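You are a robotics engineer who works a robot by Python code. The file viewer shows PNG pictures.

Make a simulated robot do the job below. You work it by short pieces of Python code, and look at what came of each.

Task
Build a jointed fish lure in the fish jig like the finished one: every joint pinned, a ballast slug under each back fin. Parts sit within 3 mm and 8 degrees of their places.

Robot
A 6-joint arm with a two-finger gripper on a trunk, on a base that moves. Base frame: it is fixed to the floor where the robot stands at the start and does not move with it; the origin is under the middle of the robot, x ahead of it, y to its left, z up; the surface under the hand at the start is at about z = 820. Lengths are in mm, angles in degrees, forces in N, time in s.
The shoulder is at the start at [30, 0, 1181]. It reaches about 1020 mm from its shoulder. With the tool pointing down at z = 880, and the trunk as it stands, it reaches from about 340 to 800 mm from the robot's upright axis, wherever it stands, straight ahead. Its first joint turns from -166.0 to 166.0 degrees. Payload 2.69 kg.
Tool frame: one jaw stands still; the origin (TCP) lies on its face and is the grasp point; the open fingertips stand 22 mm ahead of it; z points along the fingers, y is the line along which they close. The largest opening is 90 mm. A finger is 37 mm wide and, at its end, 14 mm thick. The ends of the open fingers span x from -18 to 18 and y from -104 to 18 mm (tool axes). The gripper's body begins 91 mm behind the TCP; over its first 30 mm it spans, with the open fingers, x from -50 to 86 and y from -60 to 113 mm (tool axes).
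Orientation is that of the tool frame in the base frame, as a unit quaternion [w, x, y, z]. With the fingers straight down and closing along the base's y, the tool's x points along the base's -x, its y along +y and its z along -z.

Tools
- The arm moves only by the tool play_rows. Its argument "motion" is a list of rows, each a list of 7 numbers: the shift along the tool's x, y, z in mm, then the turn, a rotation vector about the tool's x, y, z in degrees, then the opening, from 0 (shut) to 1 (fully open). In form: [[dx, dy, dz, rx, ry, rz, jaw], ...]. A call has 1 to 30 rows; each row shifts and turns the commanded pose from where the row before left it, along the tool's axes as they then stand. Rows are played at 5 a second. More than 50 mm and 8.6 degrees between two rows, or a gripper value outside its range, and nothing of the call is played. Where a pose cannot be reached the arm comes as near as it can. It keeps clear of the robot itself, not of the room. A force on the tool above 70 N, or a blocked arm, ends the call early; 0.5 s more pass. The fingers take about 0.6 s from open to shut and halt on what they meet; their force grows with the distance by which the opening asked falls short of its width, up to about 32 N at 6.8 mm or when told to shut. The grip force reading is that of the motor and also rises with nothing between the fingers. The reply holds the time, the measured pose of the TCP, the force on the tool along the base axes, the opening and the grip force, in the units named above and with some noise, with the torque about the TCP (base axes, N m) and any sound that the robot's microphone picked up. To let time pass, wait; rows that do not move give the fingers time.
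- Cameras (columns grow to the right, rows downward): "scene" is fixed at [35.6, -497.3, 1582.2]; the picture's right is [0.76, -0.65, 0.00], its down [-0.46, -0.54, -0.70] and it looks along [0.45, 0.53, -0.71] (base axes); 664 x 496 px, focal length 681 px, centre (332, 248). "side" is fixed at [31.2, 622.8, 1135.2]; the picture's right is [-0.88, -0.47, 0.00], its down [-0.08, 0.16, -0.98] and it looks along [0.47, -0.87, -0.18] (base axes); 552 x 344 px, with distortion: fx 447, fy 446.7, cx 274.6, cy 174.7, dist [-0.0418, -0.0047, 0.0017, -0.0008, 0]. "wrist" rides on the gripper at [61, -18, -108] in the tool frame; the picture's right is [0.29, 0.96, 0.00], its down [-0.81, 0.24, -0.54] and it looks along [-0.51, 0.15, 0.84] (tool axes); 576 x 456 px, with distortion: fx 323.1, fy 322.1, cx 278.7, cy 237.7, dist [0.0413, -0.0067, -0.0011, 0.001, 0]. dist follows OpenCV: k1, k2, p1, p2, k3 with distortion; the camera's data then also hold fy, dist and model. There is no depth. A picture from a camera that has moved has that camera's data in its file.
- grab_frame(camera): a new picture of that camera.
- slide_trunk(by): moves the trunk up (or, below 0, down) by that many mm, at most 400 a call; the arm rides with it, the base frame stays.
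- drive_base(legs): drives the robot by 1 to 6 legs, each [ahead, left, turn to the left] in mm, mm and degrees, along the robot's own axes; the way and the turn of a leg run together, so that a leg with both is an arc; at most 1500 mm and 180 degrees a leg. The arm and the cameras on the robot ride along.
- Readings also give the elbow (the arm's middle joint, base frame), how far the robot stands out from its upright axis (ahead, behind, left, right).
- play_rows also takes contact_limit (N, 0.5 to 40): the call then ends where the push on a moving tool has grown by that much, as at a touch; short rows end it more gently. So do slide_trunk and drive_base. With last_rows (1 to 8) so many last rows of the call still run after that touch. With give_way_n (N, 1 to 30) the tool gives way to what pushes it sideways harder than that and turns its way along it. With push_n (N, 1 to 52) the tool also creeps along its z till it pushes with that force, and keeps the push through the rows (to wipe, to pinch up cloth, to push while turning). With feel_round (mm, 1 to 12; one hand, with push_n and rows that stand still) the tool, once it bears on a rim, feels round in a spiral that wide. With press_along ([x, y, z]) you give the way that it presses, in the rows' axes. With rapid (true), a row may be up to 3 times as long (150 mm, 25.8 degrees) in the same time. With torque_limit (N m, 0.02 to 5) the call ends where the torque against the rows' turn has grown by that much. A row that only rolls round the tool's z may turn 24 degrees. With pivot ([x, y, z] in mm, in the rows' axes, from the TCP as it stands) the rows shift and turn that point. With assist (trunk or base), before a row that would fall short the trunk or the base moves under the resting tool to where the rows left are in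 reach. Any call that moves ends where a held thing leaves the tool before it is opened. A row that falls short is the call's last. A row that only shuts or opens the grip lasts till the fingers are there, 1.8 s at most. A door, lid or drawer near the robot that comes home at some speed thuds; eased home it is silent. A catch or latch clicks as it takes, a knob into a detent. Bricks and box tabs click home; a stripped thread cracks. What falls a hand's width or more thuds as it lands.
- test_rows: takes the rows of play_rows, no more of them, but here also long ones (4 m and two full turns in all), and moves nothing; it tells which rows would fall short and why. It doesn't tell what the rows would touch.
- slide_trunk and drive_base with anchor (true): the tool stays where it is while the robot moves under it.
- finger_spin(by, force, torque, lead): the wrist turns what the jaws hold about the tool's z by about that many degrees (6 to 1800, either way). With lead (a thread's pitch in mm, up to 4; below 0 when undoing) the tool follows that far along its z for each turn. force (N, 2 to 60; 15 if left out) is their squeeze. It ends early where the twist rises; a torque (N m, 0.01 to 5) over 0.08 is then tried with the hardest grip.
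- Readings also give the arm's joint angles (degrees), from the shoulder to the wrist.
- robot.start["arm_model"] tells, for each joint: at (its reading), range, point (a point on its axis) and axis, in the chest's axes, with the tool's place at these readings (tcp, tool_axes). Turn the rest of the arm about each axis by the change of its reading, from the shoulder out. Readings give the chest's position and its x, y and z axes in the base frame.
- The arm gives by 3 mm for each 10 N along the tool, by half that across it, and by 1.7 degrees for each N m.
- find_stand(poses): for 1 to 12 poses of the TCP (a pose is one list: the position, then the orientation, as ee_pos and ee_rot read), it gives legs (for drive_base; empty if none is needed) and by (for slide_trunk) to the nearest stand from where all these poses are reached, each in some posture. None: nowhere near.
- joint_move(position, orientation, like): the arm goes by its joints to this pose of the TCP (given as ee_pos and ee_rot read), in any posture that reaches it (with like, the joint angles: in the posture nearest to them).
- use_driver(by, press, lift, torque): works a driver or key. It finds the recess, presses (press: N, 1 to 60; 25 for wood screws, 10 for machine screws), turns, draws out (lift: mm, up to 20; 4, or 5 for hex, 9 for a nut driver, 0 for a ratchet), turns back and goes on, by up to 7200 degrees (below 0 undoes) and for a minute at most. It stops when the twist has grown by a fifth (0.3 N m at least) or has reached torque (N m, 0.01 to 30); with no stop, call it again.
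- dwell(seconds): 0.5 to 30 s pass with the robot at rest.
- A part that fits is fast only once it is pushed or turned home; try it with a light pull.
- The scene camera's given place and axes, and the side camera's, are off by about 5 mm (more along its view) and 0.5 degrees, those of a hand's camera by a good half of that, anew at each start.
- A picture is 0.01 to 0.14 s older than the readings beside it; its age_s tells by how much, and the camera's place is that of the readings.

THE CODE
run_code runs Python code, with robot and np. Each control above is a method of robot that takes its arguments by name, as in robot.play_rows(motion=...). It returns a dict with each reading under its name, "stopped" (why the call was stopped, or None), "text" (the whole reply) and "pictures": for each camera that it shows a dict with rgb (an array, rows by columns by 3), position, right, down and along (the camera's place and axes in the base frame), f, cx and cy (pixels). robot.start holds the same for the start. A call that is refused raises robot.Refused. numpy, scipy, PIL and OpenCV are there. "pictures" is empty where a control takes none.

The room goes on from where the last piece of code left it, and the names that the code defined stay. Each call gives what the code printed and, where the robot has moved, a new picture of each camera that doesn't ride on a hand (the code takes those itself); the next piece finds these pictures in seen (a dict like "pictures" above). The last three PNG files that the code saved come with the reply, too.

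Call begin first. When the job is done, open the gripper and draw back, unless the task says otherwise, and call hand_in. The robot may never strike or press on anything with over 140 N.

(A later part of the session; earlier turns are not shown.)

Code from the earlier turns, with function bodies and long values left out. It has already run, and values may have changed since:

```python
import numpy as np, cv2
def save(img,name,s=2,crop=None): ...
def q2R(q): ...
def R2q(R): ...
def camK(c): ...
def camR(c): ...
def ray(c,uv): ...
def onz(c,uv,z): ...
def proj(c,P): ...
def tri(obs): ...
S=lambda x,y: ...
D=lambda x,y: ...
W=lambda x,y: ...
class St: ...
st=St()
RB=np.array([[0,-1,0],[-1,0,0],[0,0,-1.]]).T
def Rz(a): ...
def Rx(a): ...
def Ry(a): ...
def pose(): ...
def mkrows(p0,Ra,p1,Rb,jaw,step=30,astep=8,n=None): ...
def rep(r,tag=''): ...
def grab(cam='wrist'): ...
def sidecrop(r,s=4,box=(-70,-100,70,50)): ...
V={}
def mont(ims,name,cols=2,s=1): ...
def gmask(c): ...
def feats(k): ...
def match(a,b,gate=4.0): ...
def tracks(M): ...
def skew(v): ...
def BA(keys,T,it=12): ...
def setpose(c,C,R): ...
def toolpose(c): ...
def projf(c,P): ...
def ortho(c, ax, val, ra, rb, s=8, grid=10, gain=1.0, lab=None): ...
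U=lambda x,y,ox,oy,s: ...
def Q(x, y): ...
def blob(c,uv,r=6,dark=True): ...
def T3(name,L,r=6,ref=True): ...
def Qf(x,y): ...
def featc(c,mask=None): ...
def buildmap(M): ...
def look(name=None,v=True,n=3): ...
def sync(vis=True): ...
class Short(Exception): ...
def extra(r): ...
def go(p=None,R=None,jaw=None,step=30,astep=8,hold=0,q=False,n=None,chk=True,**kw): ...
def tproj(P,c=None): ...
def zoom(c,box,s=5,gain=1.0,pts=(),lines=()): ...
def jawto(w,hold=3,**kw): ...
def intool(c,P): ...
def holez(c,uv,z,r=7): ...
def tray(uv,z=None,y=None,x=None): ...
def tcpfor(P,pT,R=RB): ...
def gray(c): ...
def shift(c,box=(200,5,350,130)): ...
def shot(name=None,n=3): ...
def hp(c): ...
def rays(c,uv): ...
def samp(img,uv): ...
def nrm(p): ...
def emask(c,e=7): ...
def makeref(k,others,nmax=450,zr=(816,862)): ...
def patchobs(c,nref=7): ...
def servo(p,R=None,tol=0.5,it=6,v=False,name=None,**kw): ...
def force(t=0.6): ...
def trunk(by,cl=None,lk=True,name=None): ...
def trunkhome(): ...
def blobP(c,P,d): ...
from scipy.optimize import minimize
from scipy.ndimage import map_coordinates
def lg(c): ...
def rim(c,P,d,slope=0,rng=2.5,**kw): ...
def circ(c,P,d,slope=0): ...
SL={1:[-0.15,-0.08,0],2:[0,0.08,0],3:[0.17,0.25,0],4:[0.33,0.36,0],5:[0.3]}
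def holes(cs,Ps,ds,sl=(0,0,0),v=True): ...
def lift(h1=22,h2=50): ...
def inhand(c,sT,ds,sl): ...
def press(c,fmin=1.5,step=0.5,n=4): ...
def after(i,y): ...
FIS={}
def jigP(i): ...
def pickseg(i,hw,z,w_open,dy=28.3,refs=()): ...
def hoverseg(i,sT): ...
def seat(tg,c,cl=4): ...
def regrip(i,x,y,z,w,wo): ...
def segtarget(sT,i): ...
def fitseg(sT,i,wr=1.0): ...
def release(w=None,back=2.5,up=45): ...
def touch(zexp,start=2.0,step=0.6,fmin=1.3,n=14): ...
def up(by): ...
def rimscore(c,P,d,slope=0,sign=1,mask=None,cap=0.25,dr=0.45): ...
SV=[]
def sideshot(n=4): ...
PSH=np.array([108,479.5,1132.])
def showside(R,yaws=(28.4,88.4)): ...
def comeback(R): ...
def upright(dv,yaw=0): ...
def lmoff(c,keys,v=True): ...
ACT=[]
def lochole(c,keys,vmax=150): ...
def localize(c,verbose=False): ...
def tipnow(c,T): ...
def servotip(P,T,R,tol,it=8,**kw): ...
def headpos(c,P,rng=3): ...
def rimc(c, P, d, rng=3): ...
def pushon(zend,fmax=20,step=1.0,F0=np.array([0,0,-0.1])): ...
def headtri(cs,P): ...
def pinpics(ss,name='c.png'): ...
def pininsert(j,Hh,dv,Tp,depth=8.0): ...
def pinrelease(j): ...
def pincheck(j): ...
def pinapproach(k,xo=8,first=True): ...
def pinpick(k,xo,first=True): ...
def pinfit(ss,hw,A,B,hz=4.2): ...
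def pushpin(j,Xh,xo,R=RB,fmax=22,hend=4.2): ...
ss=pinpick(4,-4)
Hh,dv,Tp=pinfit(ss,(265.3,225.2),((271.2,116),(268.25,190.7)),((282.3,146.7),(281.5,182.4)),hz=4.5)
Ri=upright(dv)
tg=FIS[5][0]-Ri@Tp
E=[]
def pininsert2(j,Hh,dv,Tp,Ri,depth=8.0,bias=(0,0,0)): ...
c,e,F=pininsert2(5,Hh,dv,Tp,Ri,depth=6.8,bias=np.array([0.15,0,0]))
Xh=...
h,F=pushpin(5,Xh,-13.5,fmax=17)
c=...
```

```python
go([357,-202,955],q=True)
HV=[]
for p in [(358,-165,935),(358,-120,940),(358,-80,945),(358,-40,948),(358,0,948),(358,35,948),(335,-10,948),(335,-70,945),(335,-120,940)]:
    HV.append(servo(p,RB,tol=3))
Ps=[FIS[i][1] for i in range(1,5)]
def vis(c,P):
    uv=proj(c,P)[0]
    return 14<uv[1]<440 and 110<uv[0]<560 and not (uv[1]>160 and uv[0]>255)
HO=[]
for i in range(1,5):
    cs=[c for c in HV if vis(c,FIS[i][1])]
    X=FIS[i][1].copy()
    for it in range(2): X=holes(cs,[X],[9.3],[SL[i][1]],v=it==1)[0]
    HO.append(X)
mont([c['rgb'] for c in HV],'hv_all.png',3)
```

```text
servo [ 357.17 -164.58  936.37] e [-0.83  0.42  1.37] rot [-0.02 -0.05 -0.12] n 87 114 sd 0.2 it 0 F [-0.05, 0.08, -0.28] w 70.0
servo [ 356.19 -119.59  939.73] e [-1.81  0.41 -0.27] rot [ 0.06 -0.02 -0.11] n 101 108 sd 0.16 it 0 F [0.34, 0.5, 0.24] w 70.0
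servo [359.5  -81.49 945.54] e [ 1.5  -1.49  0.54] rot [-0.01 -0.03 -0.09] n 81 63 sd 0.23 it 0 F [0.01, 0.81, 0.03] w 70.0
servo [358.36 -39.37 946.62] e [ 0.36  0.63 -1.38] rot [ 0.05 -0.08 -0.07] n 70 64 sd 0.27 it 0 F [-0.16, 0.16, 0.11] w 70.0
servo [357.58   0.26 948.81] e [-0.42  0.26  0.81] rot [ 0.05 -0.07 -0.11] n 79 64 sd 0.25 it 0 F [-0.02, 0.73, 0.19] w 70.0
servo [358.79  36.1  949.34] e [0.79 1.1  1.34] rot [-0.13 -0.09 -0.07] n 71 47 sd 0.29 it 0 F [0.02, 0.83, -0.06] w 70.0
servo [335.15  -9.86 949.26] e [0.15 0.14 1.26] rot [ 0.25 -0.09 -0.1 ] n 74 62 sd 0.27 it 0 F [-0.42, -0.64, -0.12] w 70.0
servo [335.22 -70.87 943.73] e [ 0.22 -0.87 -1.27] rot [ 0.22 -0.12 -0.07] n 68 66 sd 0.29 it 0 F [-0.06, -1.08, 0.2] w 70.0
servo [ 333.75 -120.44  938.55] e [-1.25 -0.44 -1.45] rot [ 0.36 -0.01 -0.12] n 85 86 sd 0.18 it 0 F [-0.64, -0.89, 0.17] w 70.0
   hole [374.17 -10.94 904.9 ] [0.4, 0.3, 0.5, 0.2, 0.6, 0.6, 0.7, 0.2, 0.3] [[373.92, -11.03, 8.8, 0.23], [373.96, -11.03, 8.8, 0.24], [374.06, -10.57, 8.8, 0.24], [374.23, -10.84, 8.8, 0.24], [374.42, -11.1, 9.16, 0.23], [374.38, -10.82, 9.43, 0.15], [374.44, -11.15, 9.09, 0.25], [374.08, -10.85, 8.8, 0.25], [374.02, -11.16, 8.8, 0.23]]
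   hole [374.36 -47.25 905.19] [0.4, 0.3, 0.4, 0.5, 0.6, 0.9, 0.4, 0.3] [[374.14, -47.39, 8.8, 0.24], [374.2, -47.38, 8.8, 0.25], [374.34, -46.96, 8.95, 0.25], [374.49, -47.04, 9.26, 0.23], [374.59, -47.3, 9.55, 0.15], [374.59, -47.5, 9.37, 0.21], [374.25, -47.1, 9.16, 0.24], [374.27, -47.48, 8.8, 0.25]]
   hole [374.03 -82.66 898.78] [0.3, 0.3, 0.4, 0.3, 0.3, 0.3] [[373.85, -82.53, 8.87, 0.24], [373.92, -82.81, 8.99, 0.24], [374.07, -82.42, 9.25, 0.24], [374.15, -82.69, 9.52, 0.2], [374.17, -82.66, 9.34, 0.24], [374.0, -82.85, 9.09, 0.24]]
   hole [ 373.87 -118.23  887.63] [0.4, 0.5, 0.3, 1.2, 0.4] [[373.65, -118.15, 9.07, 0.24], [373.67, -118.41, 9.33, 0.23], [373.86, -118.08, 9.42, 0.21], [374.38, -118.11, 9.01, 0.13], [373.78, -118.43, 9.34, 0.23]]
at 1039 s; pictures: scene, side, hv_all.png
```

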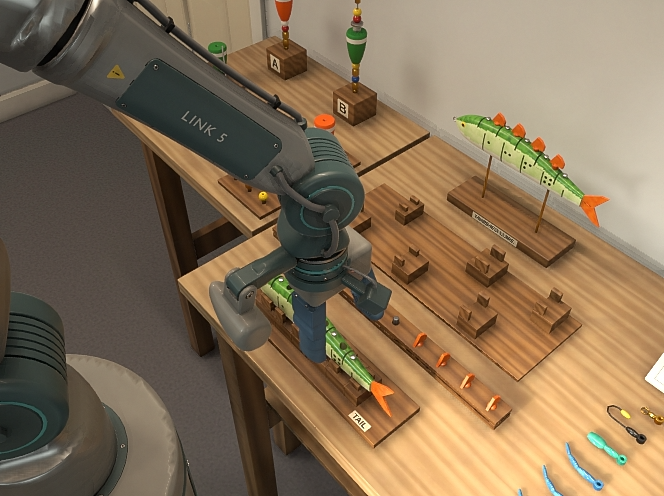

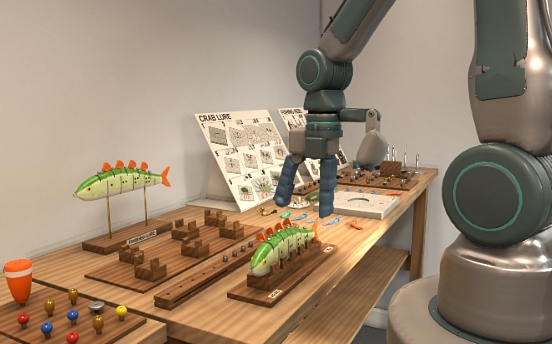

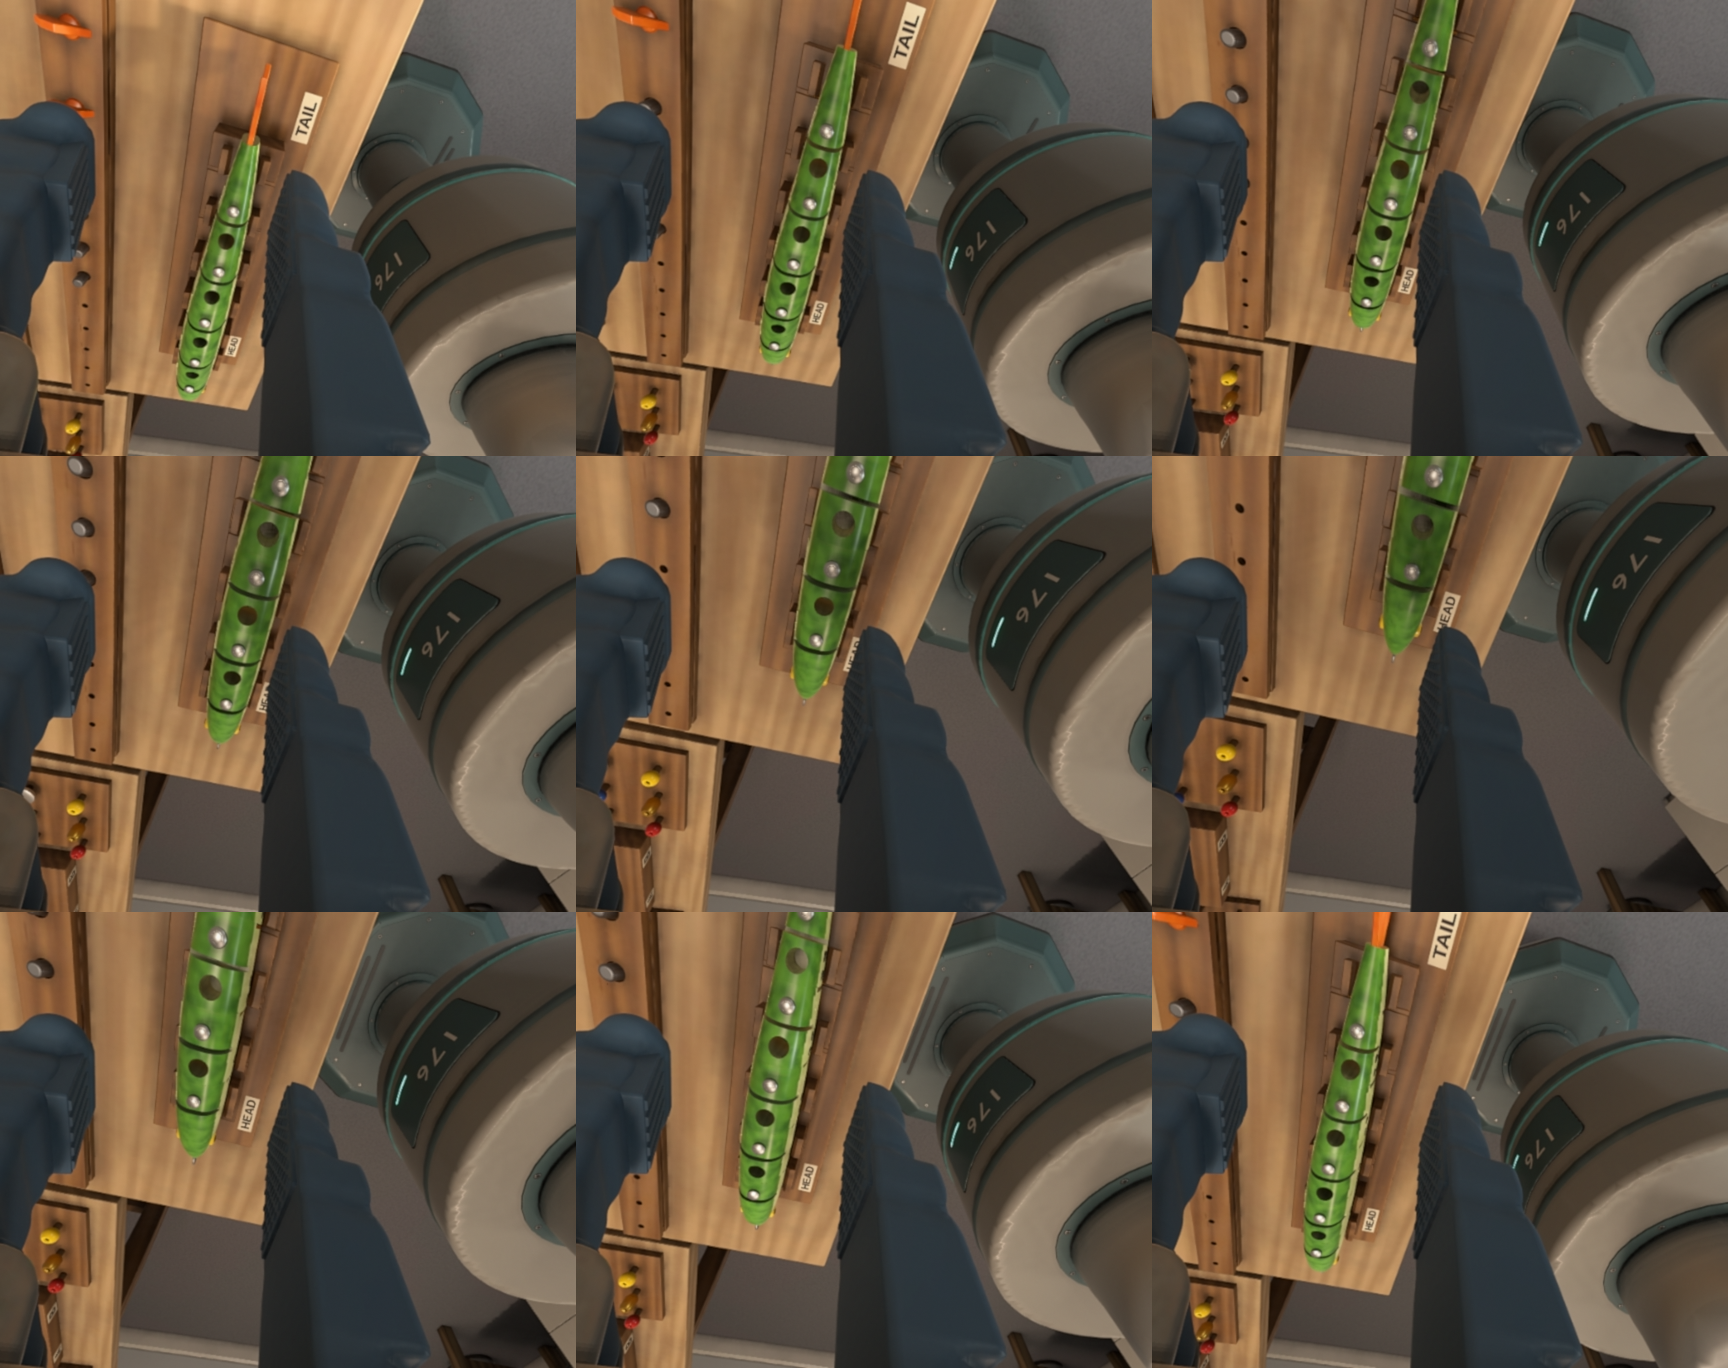

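```python
HO=np.array(HO)
RS=Ry(34)@RB
jawto(9,q=True)
ss=showside(RS,yaws=(28.4,))
s9=ss[0]
jawto(5,q=True);s5=sideshot()
def sideortho(s,box=(-60,50,-35,60),sc=9,xo=18.5,gain=1.3):
    # plane through tool x=xo (nearest the camera is x=-18); axes: world-horizontal (u) and vertical (v) about the TCP
    ex=s['tR'][:,0];ez=np.array([0,0,1.]);eu=np.cross(ez,ex);eu/=np.linalg.norm(eu)
    a=np.arange(box[0],box[1],1/sc);b=np.arange(box[3],box[2],-1/sc);A,B=np.meshgrid(a,b)
    P=s['tcp']+ex*xo+A[...,None]*eu+B[...,None]*ez
    uv=proj(s,P.reshape(-1,3)).reshape(A.shape+(2,)).astype(np.float32)
    im=cv2.remap(s['rgb'],uv[...,0],uv[...,1],cv2.INTER_CUBIC);im=np.clip(255*(im/255.)**(1/gain),0,255).astype(np.uint8);ov=im.copy()
    for g in range(int(np.ceil(box[0]/10)*10),box[1],10):
        x=int((g-box[0])*sc);cv2.line(ov,(x,0),(x,len(b)),(0,255,255),1);cv2.putText(im,str(g),(x+2,12),0,0.4,(255,255,0),1)
    for g in range(int(np.ceil(box[2]/10)*10),box[3],10):
        y=int((box[3]-g)*sc);cv2.line(ov,(0,y),(len(a),y),(0,255,255),1);cv2.putText(im,str(g),(2,y-2),0,0.4,(255,255,0),1)
    return cv2.addWeighted(im,0.75,ov,0.25,0)
print(s9['wr']['w'],s5['wr']['w'],s9['tcp'],s9['tR'])
mont([sideortho(s,xo=-18) for s in (s9,s5)],'prof1.png',2)
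```

```text
9.2 5.4 [ 109.15  478.3  1132.59] [[ 0.48 -0.73 -0.49]
 [-0.88 -0.4  -0.27]
 [ 0.    0.56 -0.83]]
at 1053 s; pictures: scene, side, prof1.png
```

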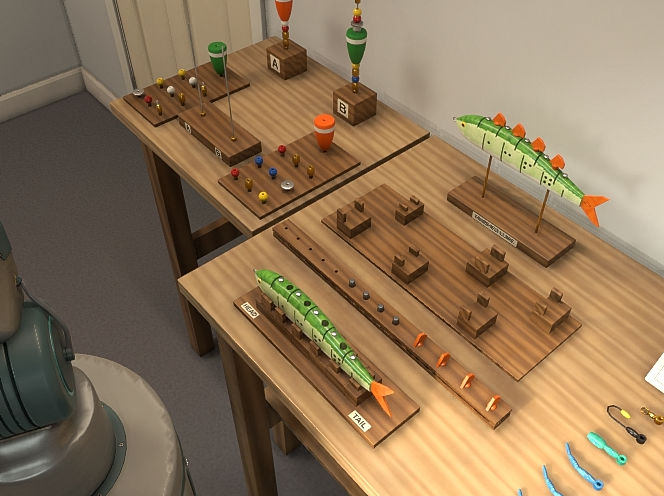

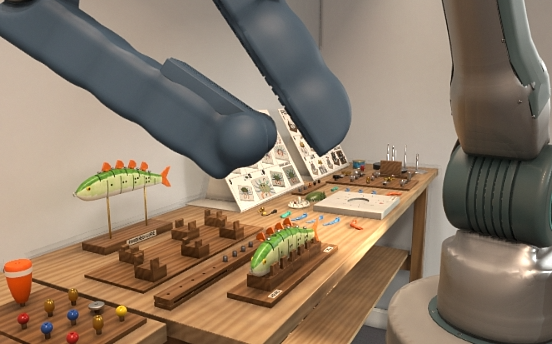

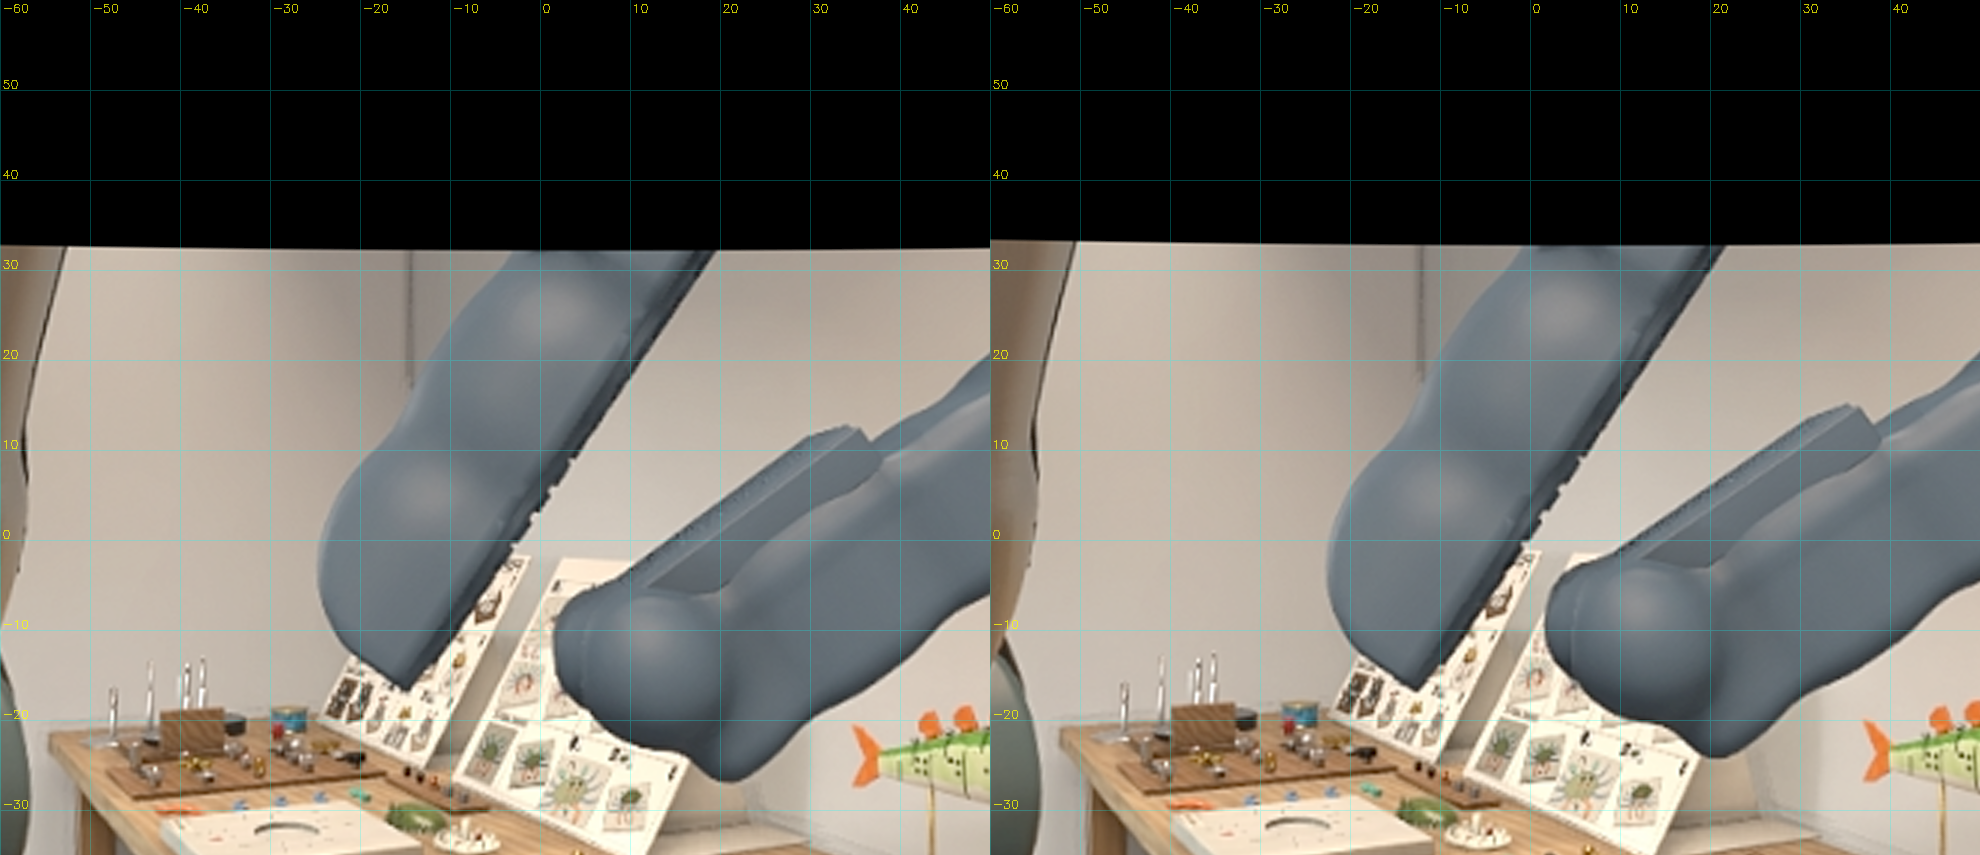

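```python
jawto(9,q=True)
eu=Rz(28.4)@np.array([1,0,0.]);ev=Rz(28.4)@np.array([0,-1,0.])
go(PSH-eu*45+ev*40+[0,0,-45],hold=3,q=True);s=sideshot()
mont([sideortho(s,box=(-40,150,-35,95),sc=7,xo=-18)],'prof2.png',1)
ims=[ortho(V[k],'z',867,(140,-280),(530,690),s=3,grid=20,lab=k) for k in ('s1','s2','s3')]
mont(ims,'cradles.png',1)
```

```text
at 1055 s; pictures: scene, side, prof2.png, cradles.png
```

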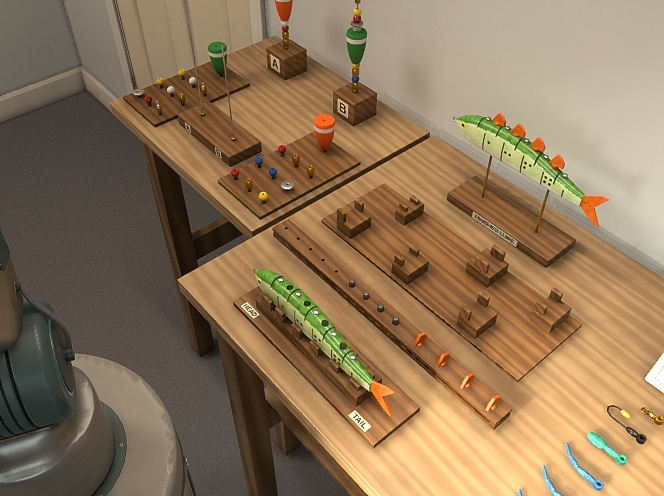

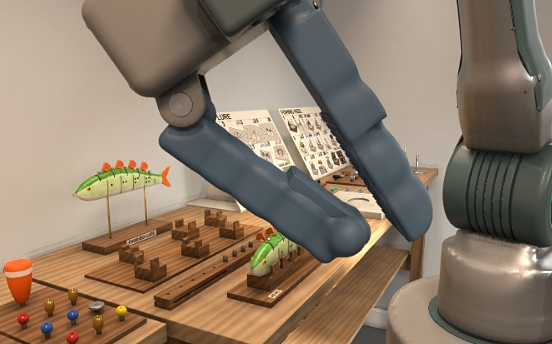

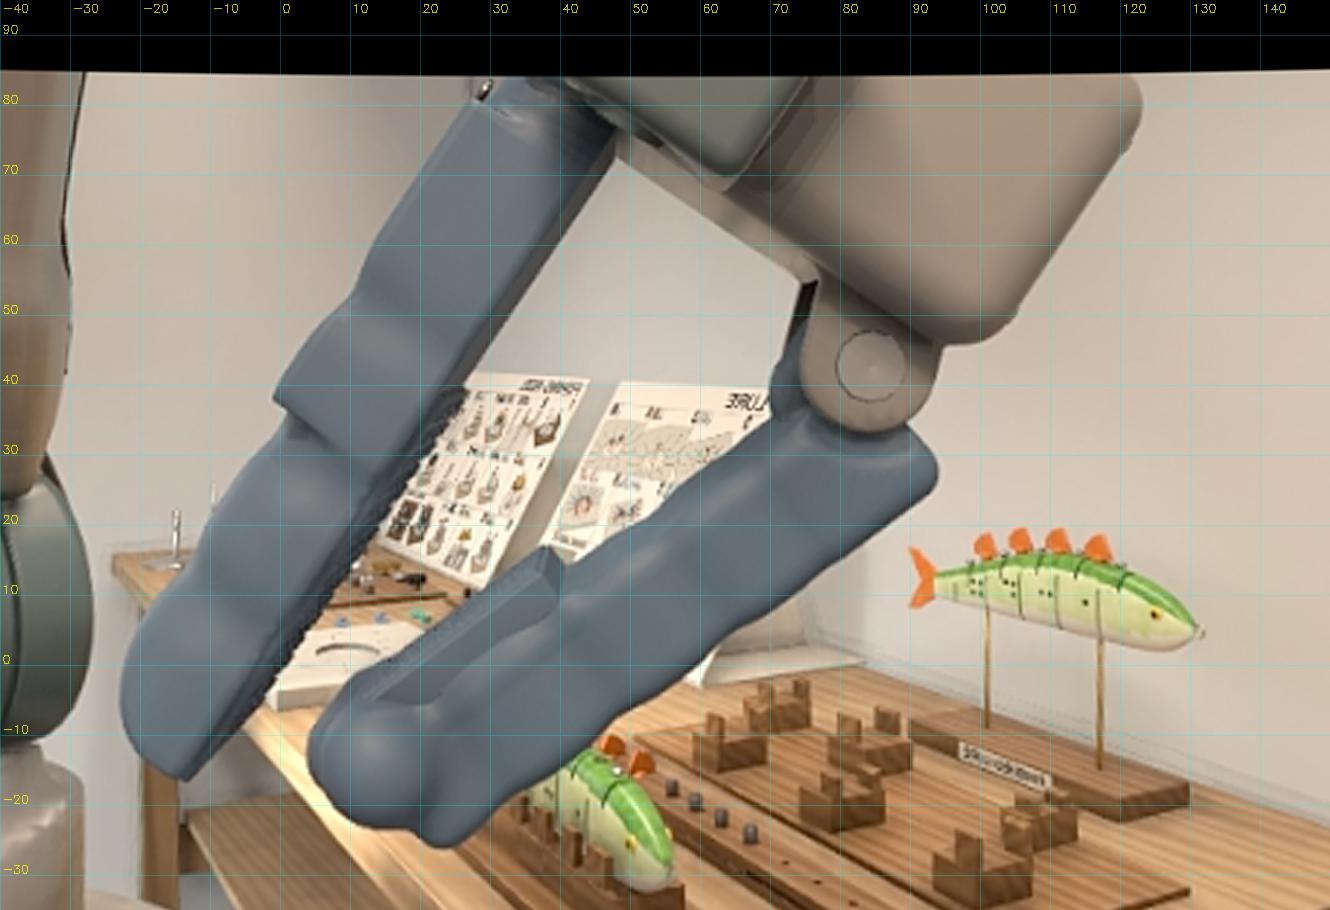

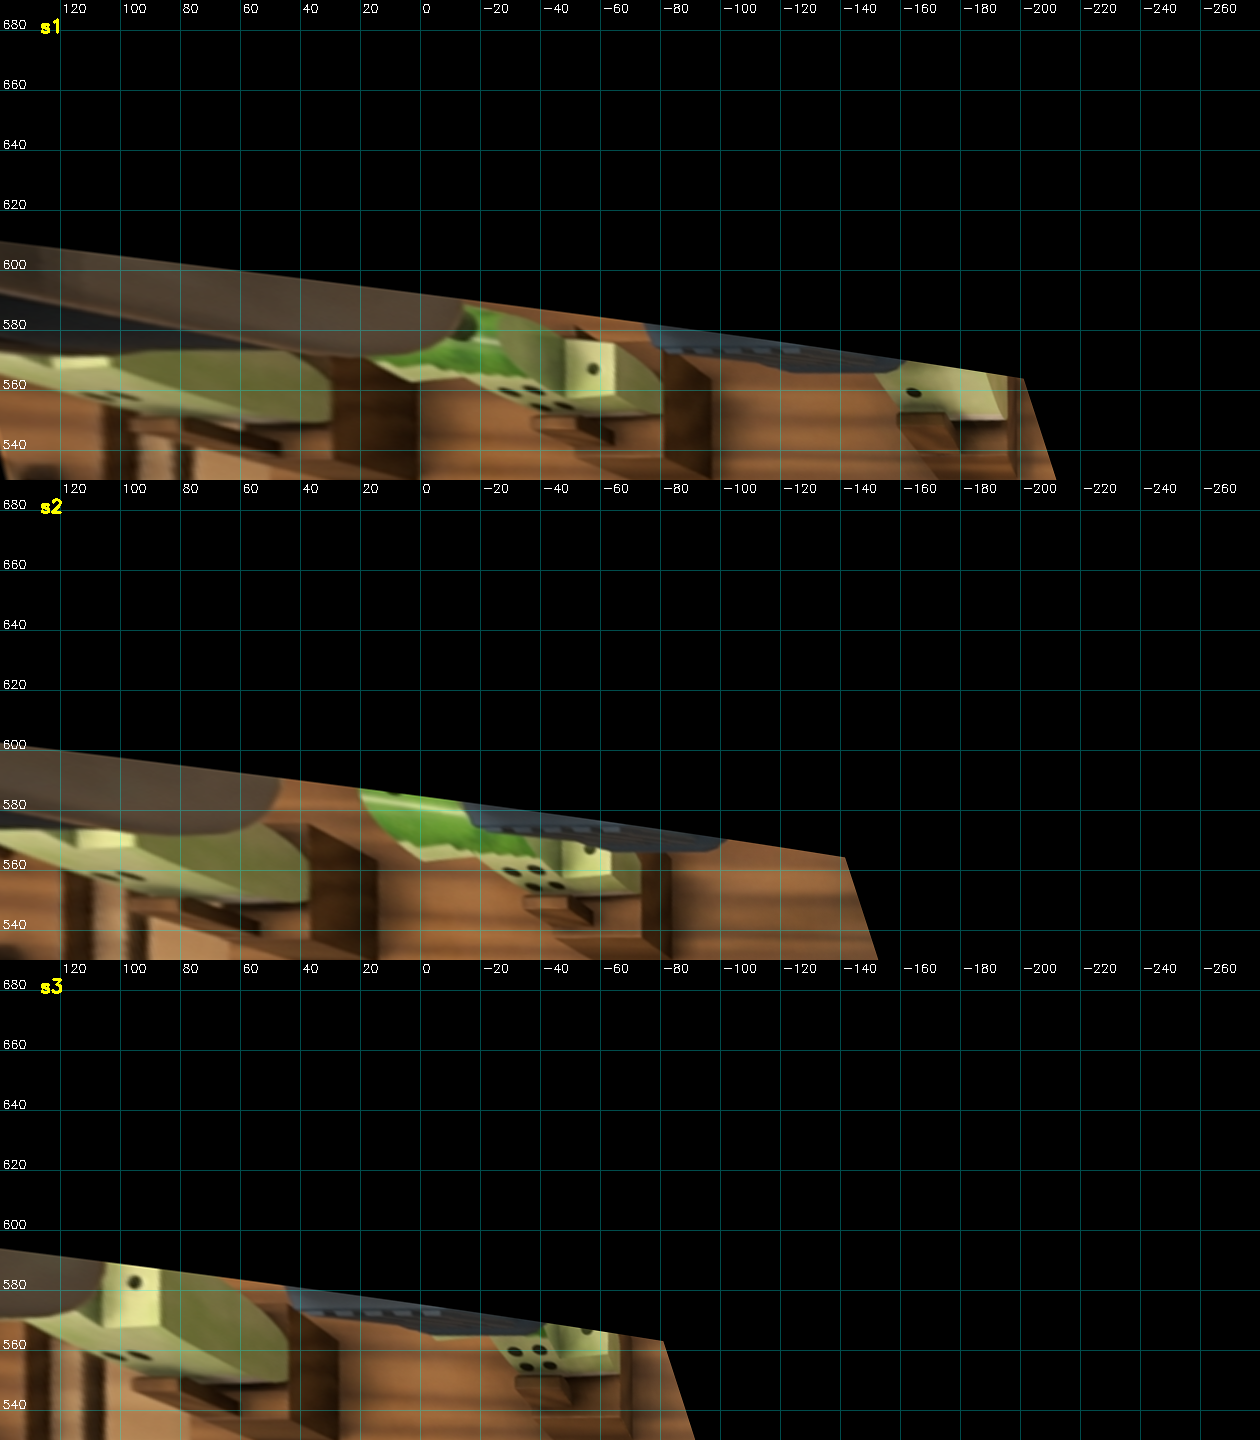

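```python
jawto(60,q=True)
go(PSH,q=True);comeback(RB)
go([462,10,930],RB,q=True)
QV=[]
for p in [(462,15,885),(462,-20,885),(462,-55,885),(462,-90,885),(462,-125,890)]:
    QV.append(servo(p,RB,tol=3))
go([462,-60,905],q=True)
SLG=[np.array(p) for p in [(478.7,-17.3,846.8),(478.8,-47,846.8),(479,-77,846.8),(479.4,-107.2,846.8)]]
ims=[]
for P in SLG[:2]:
  for c in QV:
    uv=proj(c,P)[0]
    if 25<uv[1]<430: ims.append(zoom(c,tuple(np.r_[uv-22,uv+22].astype(int)),9,1.5,lines=[circ(c,P,6.5),circ(c,[P[0],P[1],838],8.5)]))
mont(ims,'slugz1.png',5)
mont([c['rgb'] for c in QV],'qv_all.png',3)
```

```text
servo [463.05  14.51 885.5 ] e [ 1.05 -0.49  0.5 ] rot [ 0.2  -0.12  0.14] n 71 144 sd 0.14 it 0 F [0.27, 0.03, -0.77] w 59.7
servo [463.31 -20.7  884.2 ] e [ 1.31 -0.7  -0.8 ] rot [ 0.31 -0.11  0.18] n 63 136 sd 0.13 it 0 F [-0.18, -0.5, -0.09] w 59.7
servo [462.23 -55.5  885.21] e [ 0.23 -0.5   0.21] rot [ 0.26 -0.09  0.19] n 61 150 sd 0.12 it 0 F [0.52, -0.55, -0.13] w 59.7
servo [462.8  -90.23 885.62] e [ 0.8  -0.23  0.62] rot [ 0.27 -0.05  0.2 ] n 56 133 sd 0.13 it 0 F [0.03, -0.55, 0.45] w 59.7
servo [ 461.7  -125.56  889.9 ] e [-0.3  -0.56 -0.1 ] rot [ 0.25 -0.16  0.21] n 64 136 sd 0.12 it 0 F [-0.36, -0.34, -0.32] w 59.7
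at 1071 s; pictures: scene, side, slugz1.png, qv_all.png
```

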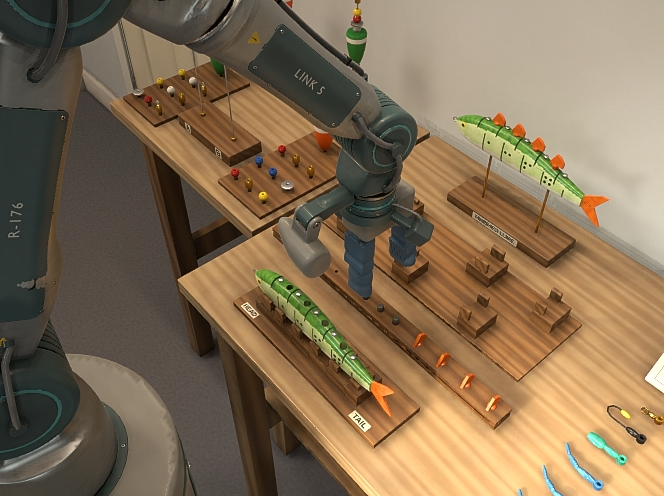

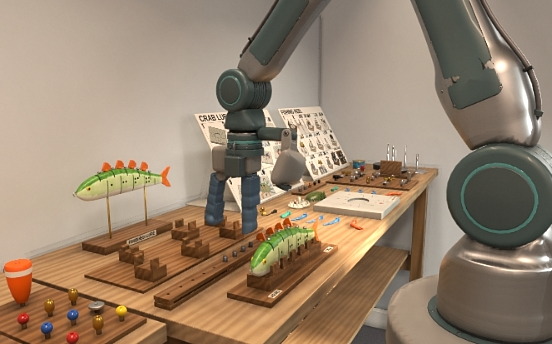

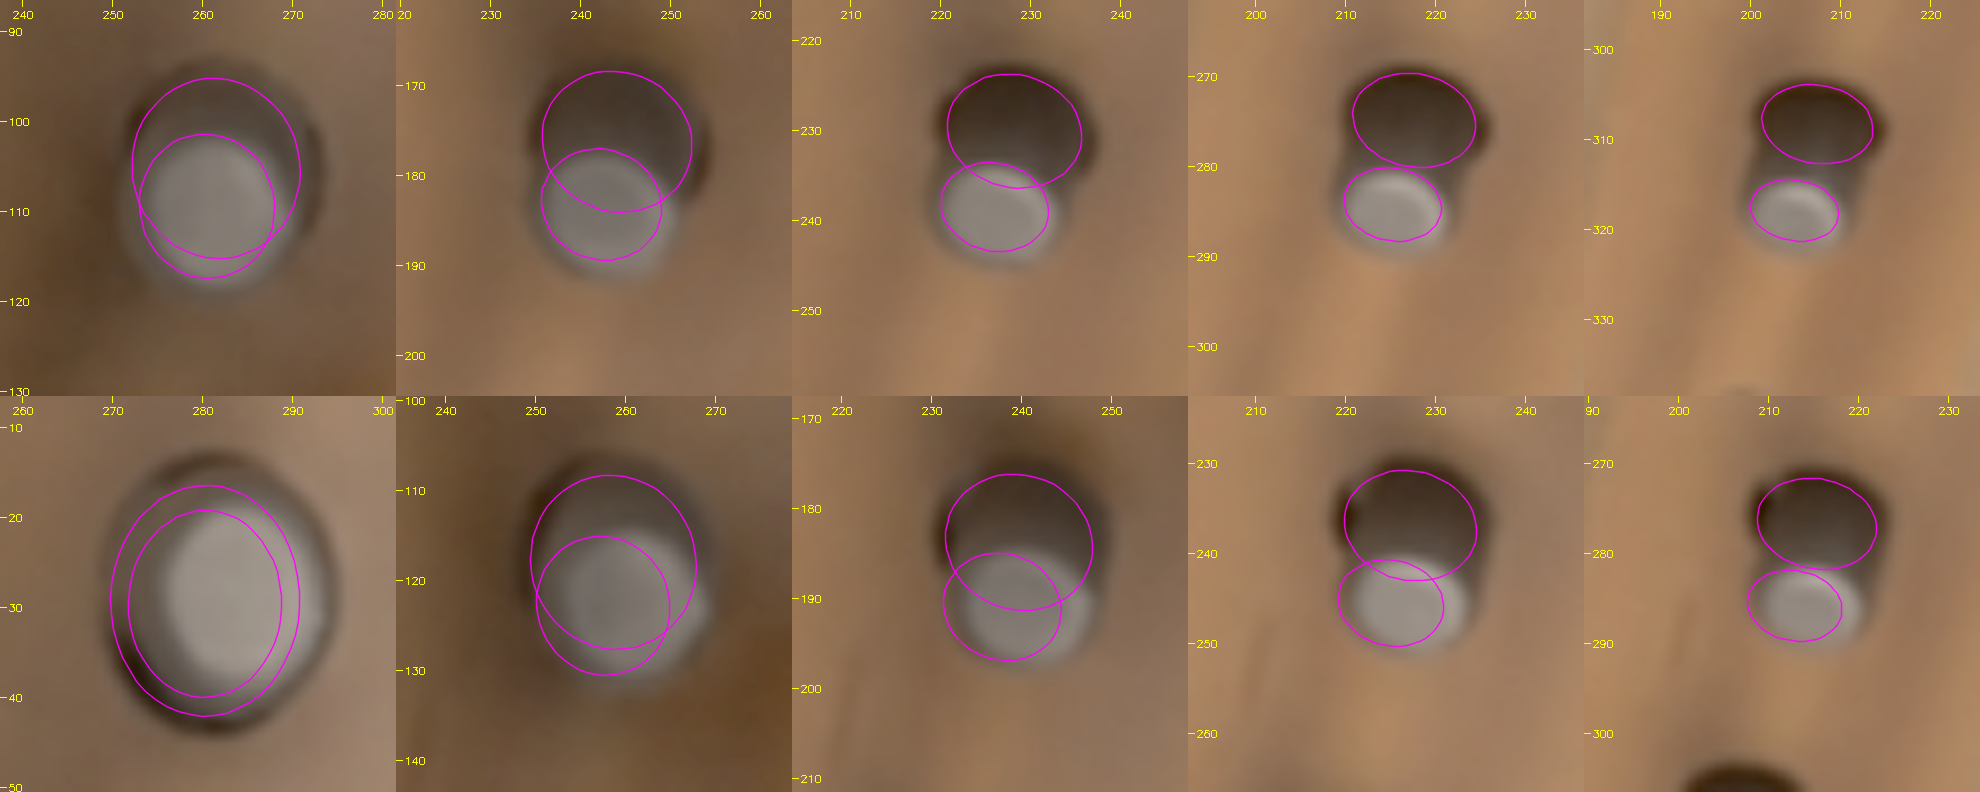

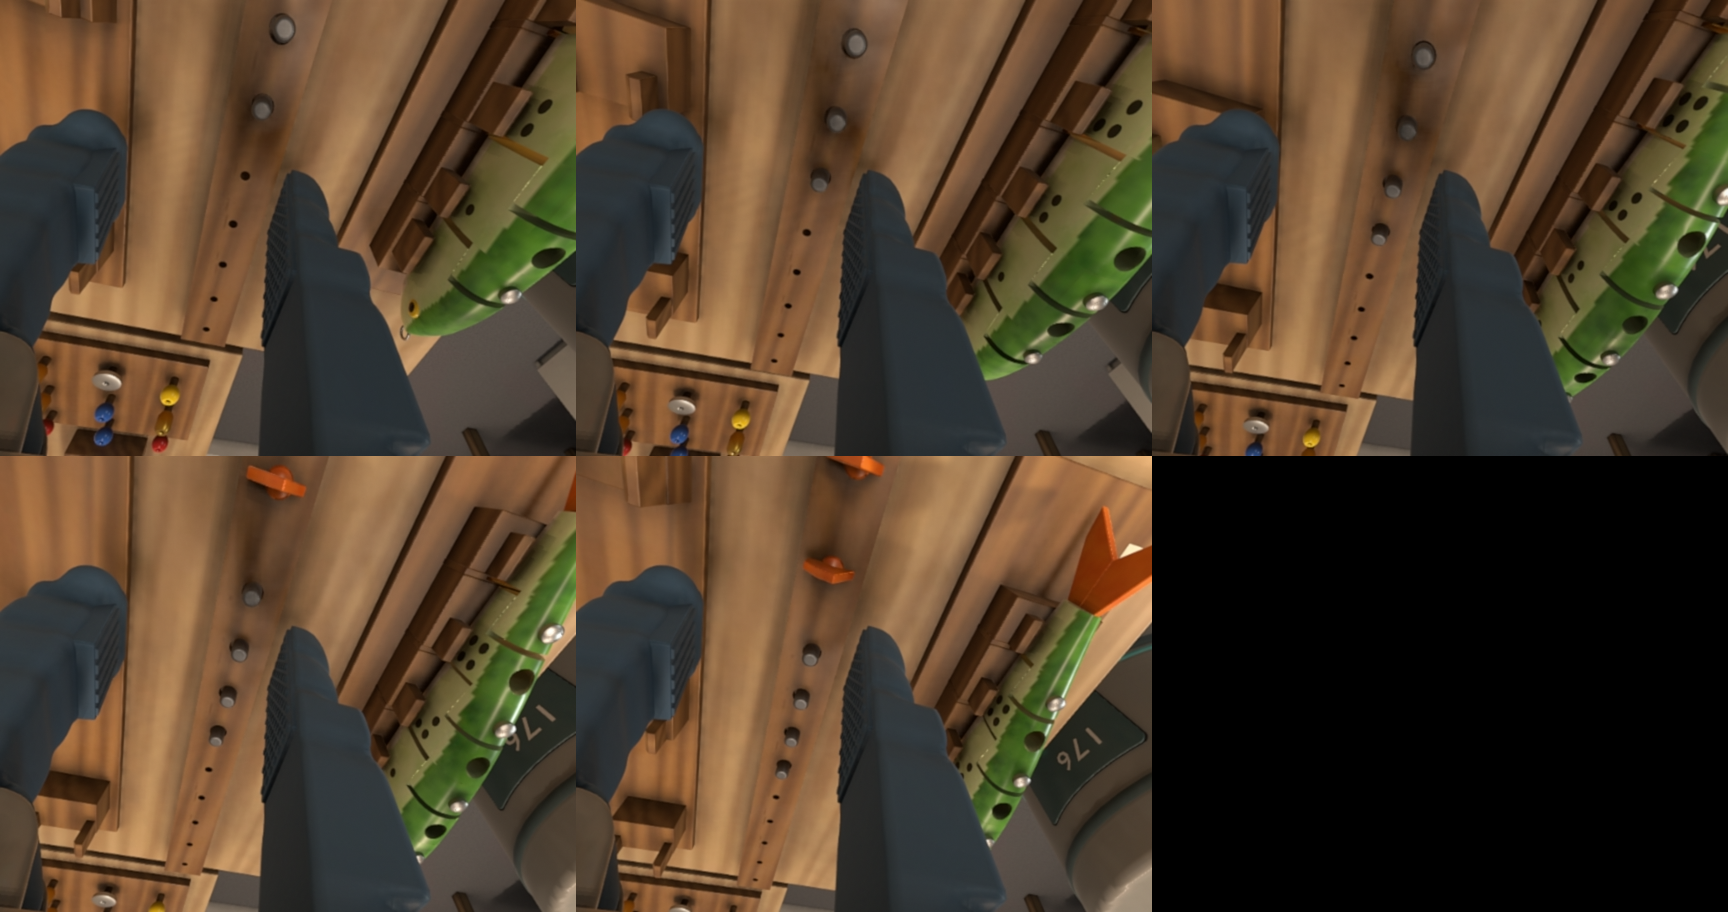

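```python
from scipy.spatial import ConvexHull
TH=np.linspace(0,2*np.pi,48,endpoint=False);C48=np.c_[np.cos(TH),np.sin(TH),0*TH]
def basis(d):
    d=d/np.linalg.norm(d);a=np.cross(d,[0,1.,0.01]);a/=np.linalg.norm(a);return np.array([a,np.cross(d,a),d])
def silh(c,T,d,D,L,ch=1.0,ch2=0):
    # T top centre, d axis pointing from the top to the bottom
    B=basis(np.array(d,float));ci=C48@B
    pts=[T+ci*(D/2-ch),T+B[2]*ch+ci*D/2,T+B[2]*(L-ch2)+ci*D/2]+([T+B[2]*L+ci*(D/2-ch2)] if ch2 else [])
    uv=projf(c,np.vstack(pts));h=ConvexHull(uv);return uv[h.vertices],h.vertices//48
def resamp(poly,n=80):
    q=np.vstack([poly,poly[:1]]);s=np.r_[0,np.cumsum(np.linalg.norm(np.diff(q,axis=0),axis=1))];t=np.linspace(0,s[-1],n,endpoint=False)
    p=np.c_[np.interp(t,s,q[:,0]),np.interp(t,s,q[:,1])];tg=np.roll(p,-1,0)-np.roll(p,1,0);tg/=np.linalg.norm(tg,axis=1)[:,None]
    nr=np.c_[tg[:,1],-tg[:,0]];nr*=np.sign(((p-p.mean(0))*nr).sum(1).mean());return p,nr
def chroma(c):
    if 'chr' not in c:
        f=c['rgb'].astype(np.float32);c['chr']=cv2.GaussianBlur((f[...,0]-f[...,2])/(f.sum(-1)/3+10),(0,0),0.5)
    return c['chr']
def slugscore(c,T,D,L=7):
    poly,_=silh(c,T,[0,0,-1.],D,L);p,nr=resamp(poly)
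    dn=projf(c,np.array([T,T-[0,0,5]]));dv=dn[1]-dn[0];w=np.ones(len(p))
    if np.linalg.norm(dv)>1: w=((nr@dv/np.linalg.norm(dv))<0.25)*1.0
    g=lambda q:map_coordinates(chroma(c),[q[:,1],q[:,0]],order=1)
    return ((g(p+nr*0.8)-g(p-nr*0.8))*w).sum()/w.sum()
def slugfit(cs,T,D=None,v=True):
    cs=[c for c in cs if 25<proj(c,T)[0][1]<400]
    f=lambda x:-np.mean([slugscore(c,T+x[:3],D or 8.6+x[3]) for c in cs])
    o=minimize(f,np.zeros(4),method='Nelder-Mead',options=dict(xatol=.01,fatol=1e-6,initial_simplex=np.vstack([np.zeros(4),np.eye(4)*.5])))
    if v: print('slug',T+o.x[:3],'D',round(D or 8.6+o.x[3],2),round(-o.fun,3),len(cs))
    return T+o.x[:3],8.6+o.x[3]
for i in range(4): SLG[i],D=slugfit(QV,SLG[i])
for y in (17.8,47.7,78): holes(QV,[np.array([478,y,838.])],[4.5],[0])
ims=[]
for P in SLG:
  for c in QV:
    uv=proj(c,P)[0]
    if 25<uv[1]<430: ims.append(zoom(c,tuple(np.r_[uv-22,uv+22].astype(int)),8,1.5,lines=[np.vstack([silh(c,P,[0,0,-1],D,P[2]-838)[0]]*2)]))
mont(ims,'slugz2.png',5)
```

```text
slug [478.27 -16.96 848.28] D 7.35 0.195 5
slug [477.84 -47.18 847.34] D 7.94 0.187 5
slug [478.2  -77.5  847.24] D 7.98 0.181 4
slug [ 478.8  -107.46  847.9 ] D 7.59 0.171 3
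   hole [478.34  17.76 838.12] [0.3, 0.1, 0.0, 0.2, 0.0] [[478.19, 17.79, 4.42, 0.25], [478.36, 17.88, 4.0, 0.25], [478.35, 17.87, 4.0, 0.25], [478.48, 17.85, 4.0, 0.25], [478.31, 17.93, 4.0, 0.24]]
   hole [478.19  47.94 837.99] [0.2, 0.1, 0.0, 0.1, 0.0] [[478.09, 47.87, 4.12, 0.25], [478.19, 48.03, 4.0, 0.25], [478.19, 47.97, 4.0, 0.25], [478.28, 47.89, 4.0, 0.25], [478.2, 47.88, 4.0, 0.24]]
   hole [478.04  77.96 838.07] [0.2, 0.2, 0.1, 0.1, 0.1] [[477.91, 77.94, 4.0, 0.25], [477.99, 78.17, 4.0, 0.25], [478.11, 78.03, 4.0, 0.25], [478.09, 78.11, 4.0, 0.24], [478.08, 77.98, 4.0, 0.23]]
at 1071 s; pictures: slugz2.png
```

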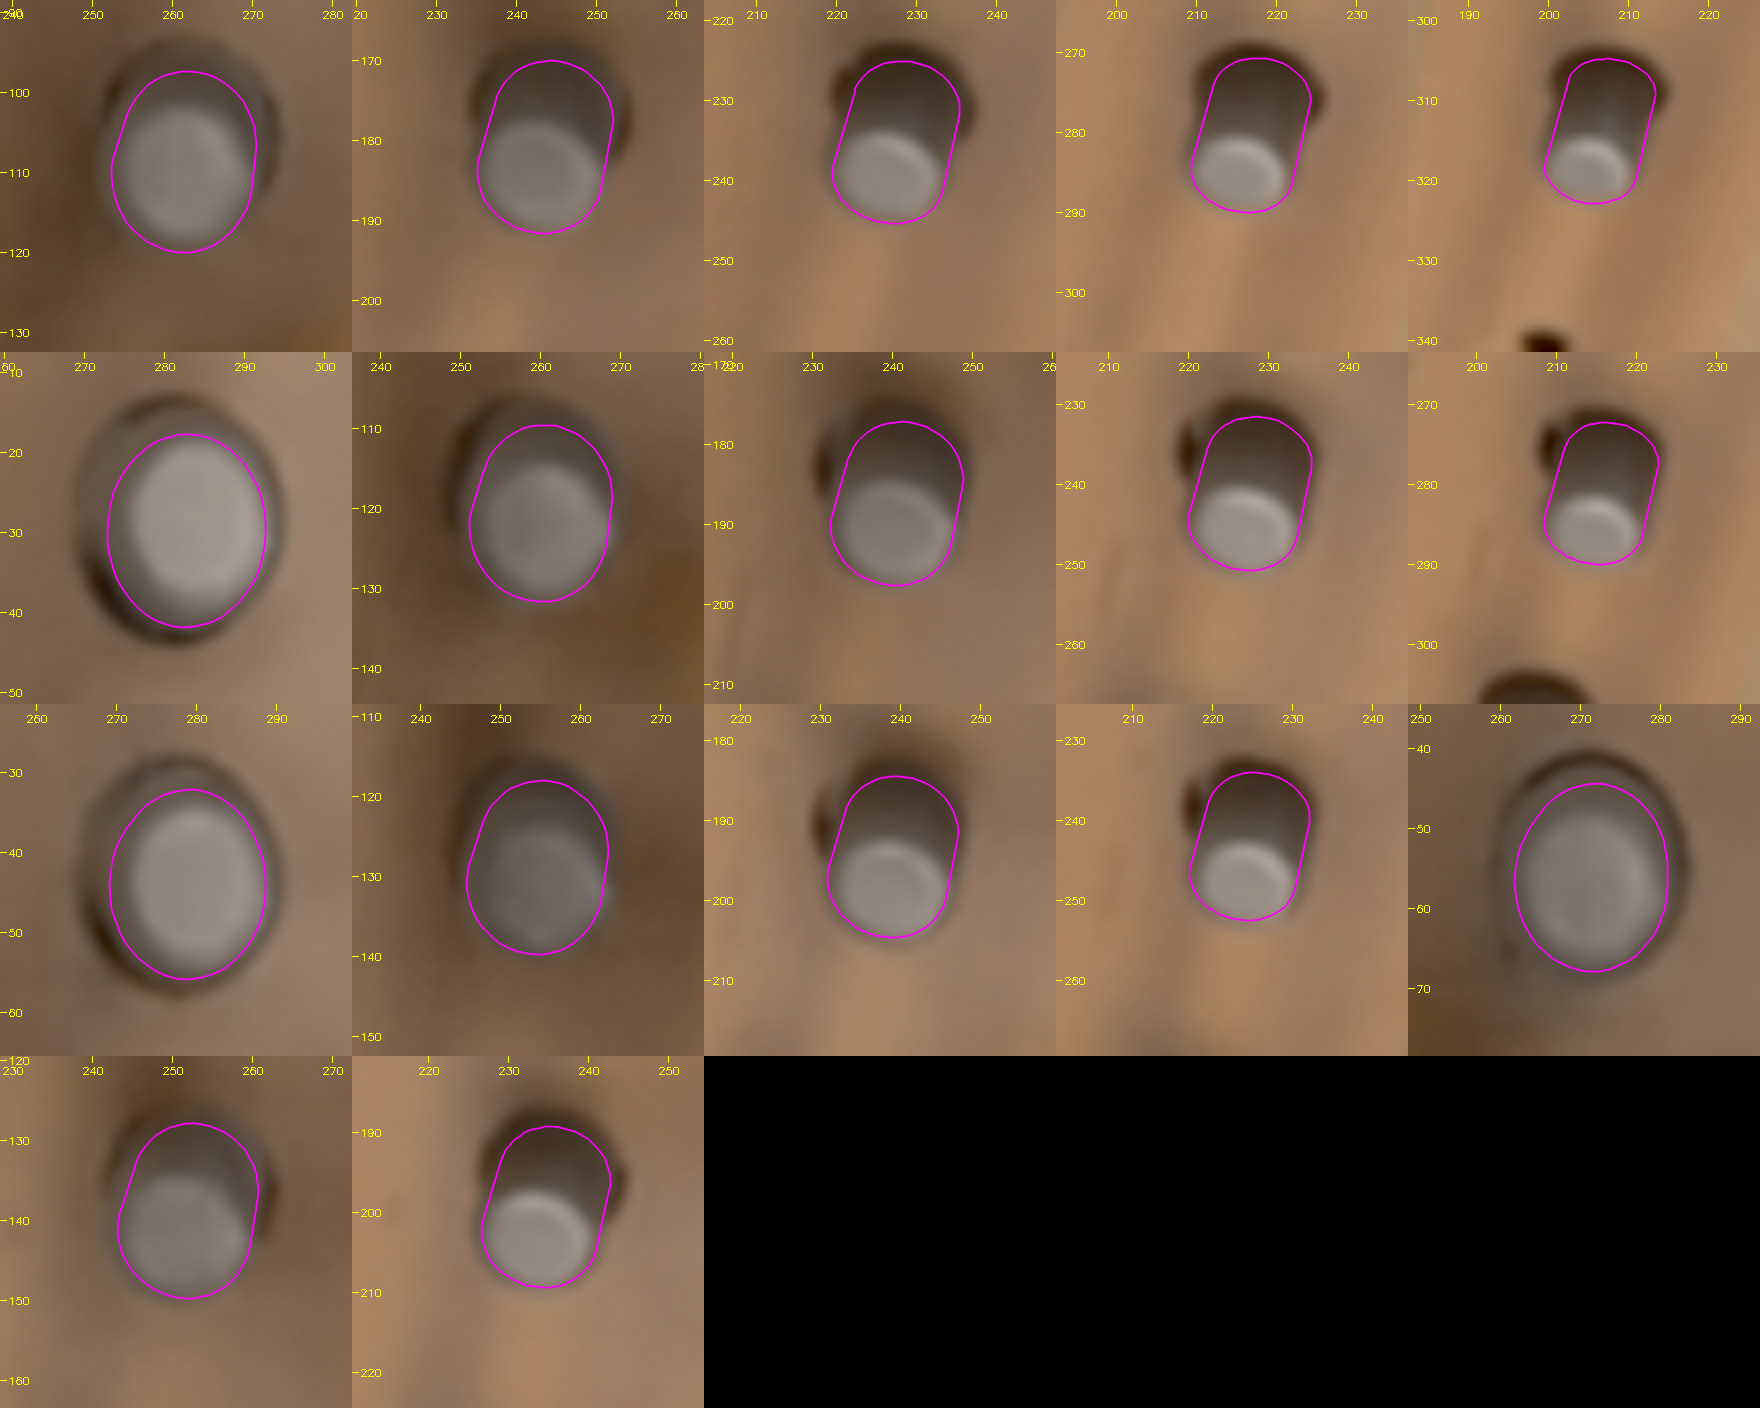

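```python
SLG=[np.array(p) for p in [(478.35,-17.0,847.1),(477.85,-47.2,847.1),(478.2,-77.5,847.1),(478.8,-107.4,847.1)]]
PH=[np.array(p) for p in [(478.34,17.8,838.05),(478.19,47.94,838.05),(478.04,77.96,838.05)]]
jawto(7.2,q=True)
XO=5.
def slugpose(P): return np.array([P[0]+2.6,P[1]+XO,856.65])
t=slugpose(SLG[0])
go(t+[0,0,45],RS,q=True);print(st.last['joint angles'] if 'joint angles' in st.last else st.last.keys())
c1=servo(t+[0,0,30],RS,tol=1.5)
c2=servo(t+[0,0,12],RS,tol=0.6)
def slugov(c,P,r=45,s=7):
    uv=proj(c,P)[0];return zoom(c,tuple(np.r_[uv-r,uv+r].astype(int)),s,1.6,lines=[np.vstack([silh(c,P,[0,0,-1],8.5,P[2]-838)[0]]*2)])
mont([c1['rgb'],c2['rgb'],slugov(c1,SLG[0]),slugov(c2,SLG[0]),slugov(c1,SLG[1]),slugov(c2,SLG[1])],'sl1a.png',2)
```

```text
[0.8, 36.5, 0.0, 95.0, -0.8, 82.2, -90.6]
servo [481.09 -10.62 886.66] e [0.14 1.38 0.01] rot [-0.24 -0.12  0.15] n 18 42 sd 0.21 it 0 F [-0.18, -0.36, -0.3] w 6.9
servo [480.92 -11.68 868.16] e [-0.03  0.32 -0.49] rot [-0.18 -0.1   0.08] n 14 50 sd 0.2 it 0 F [-0.41, -0.26, -0.55] w 6.9
at 1075 s; pictures: scene, side, sl1a.png
```

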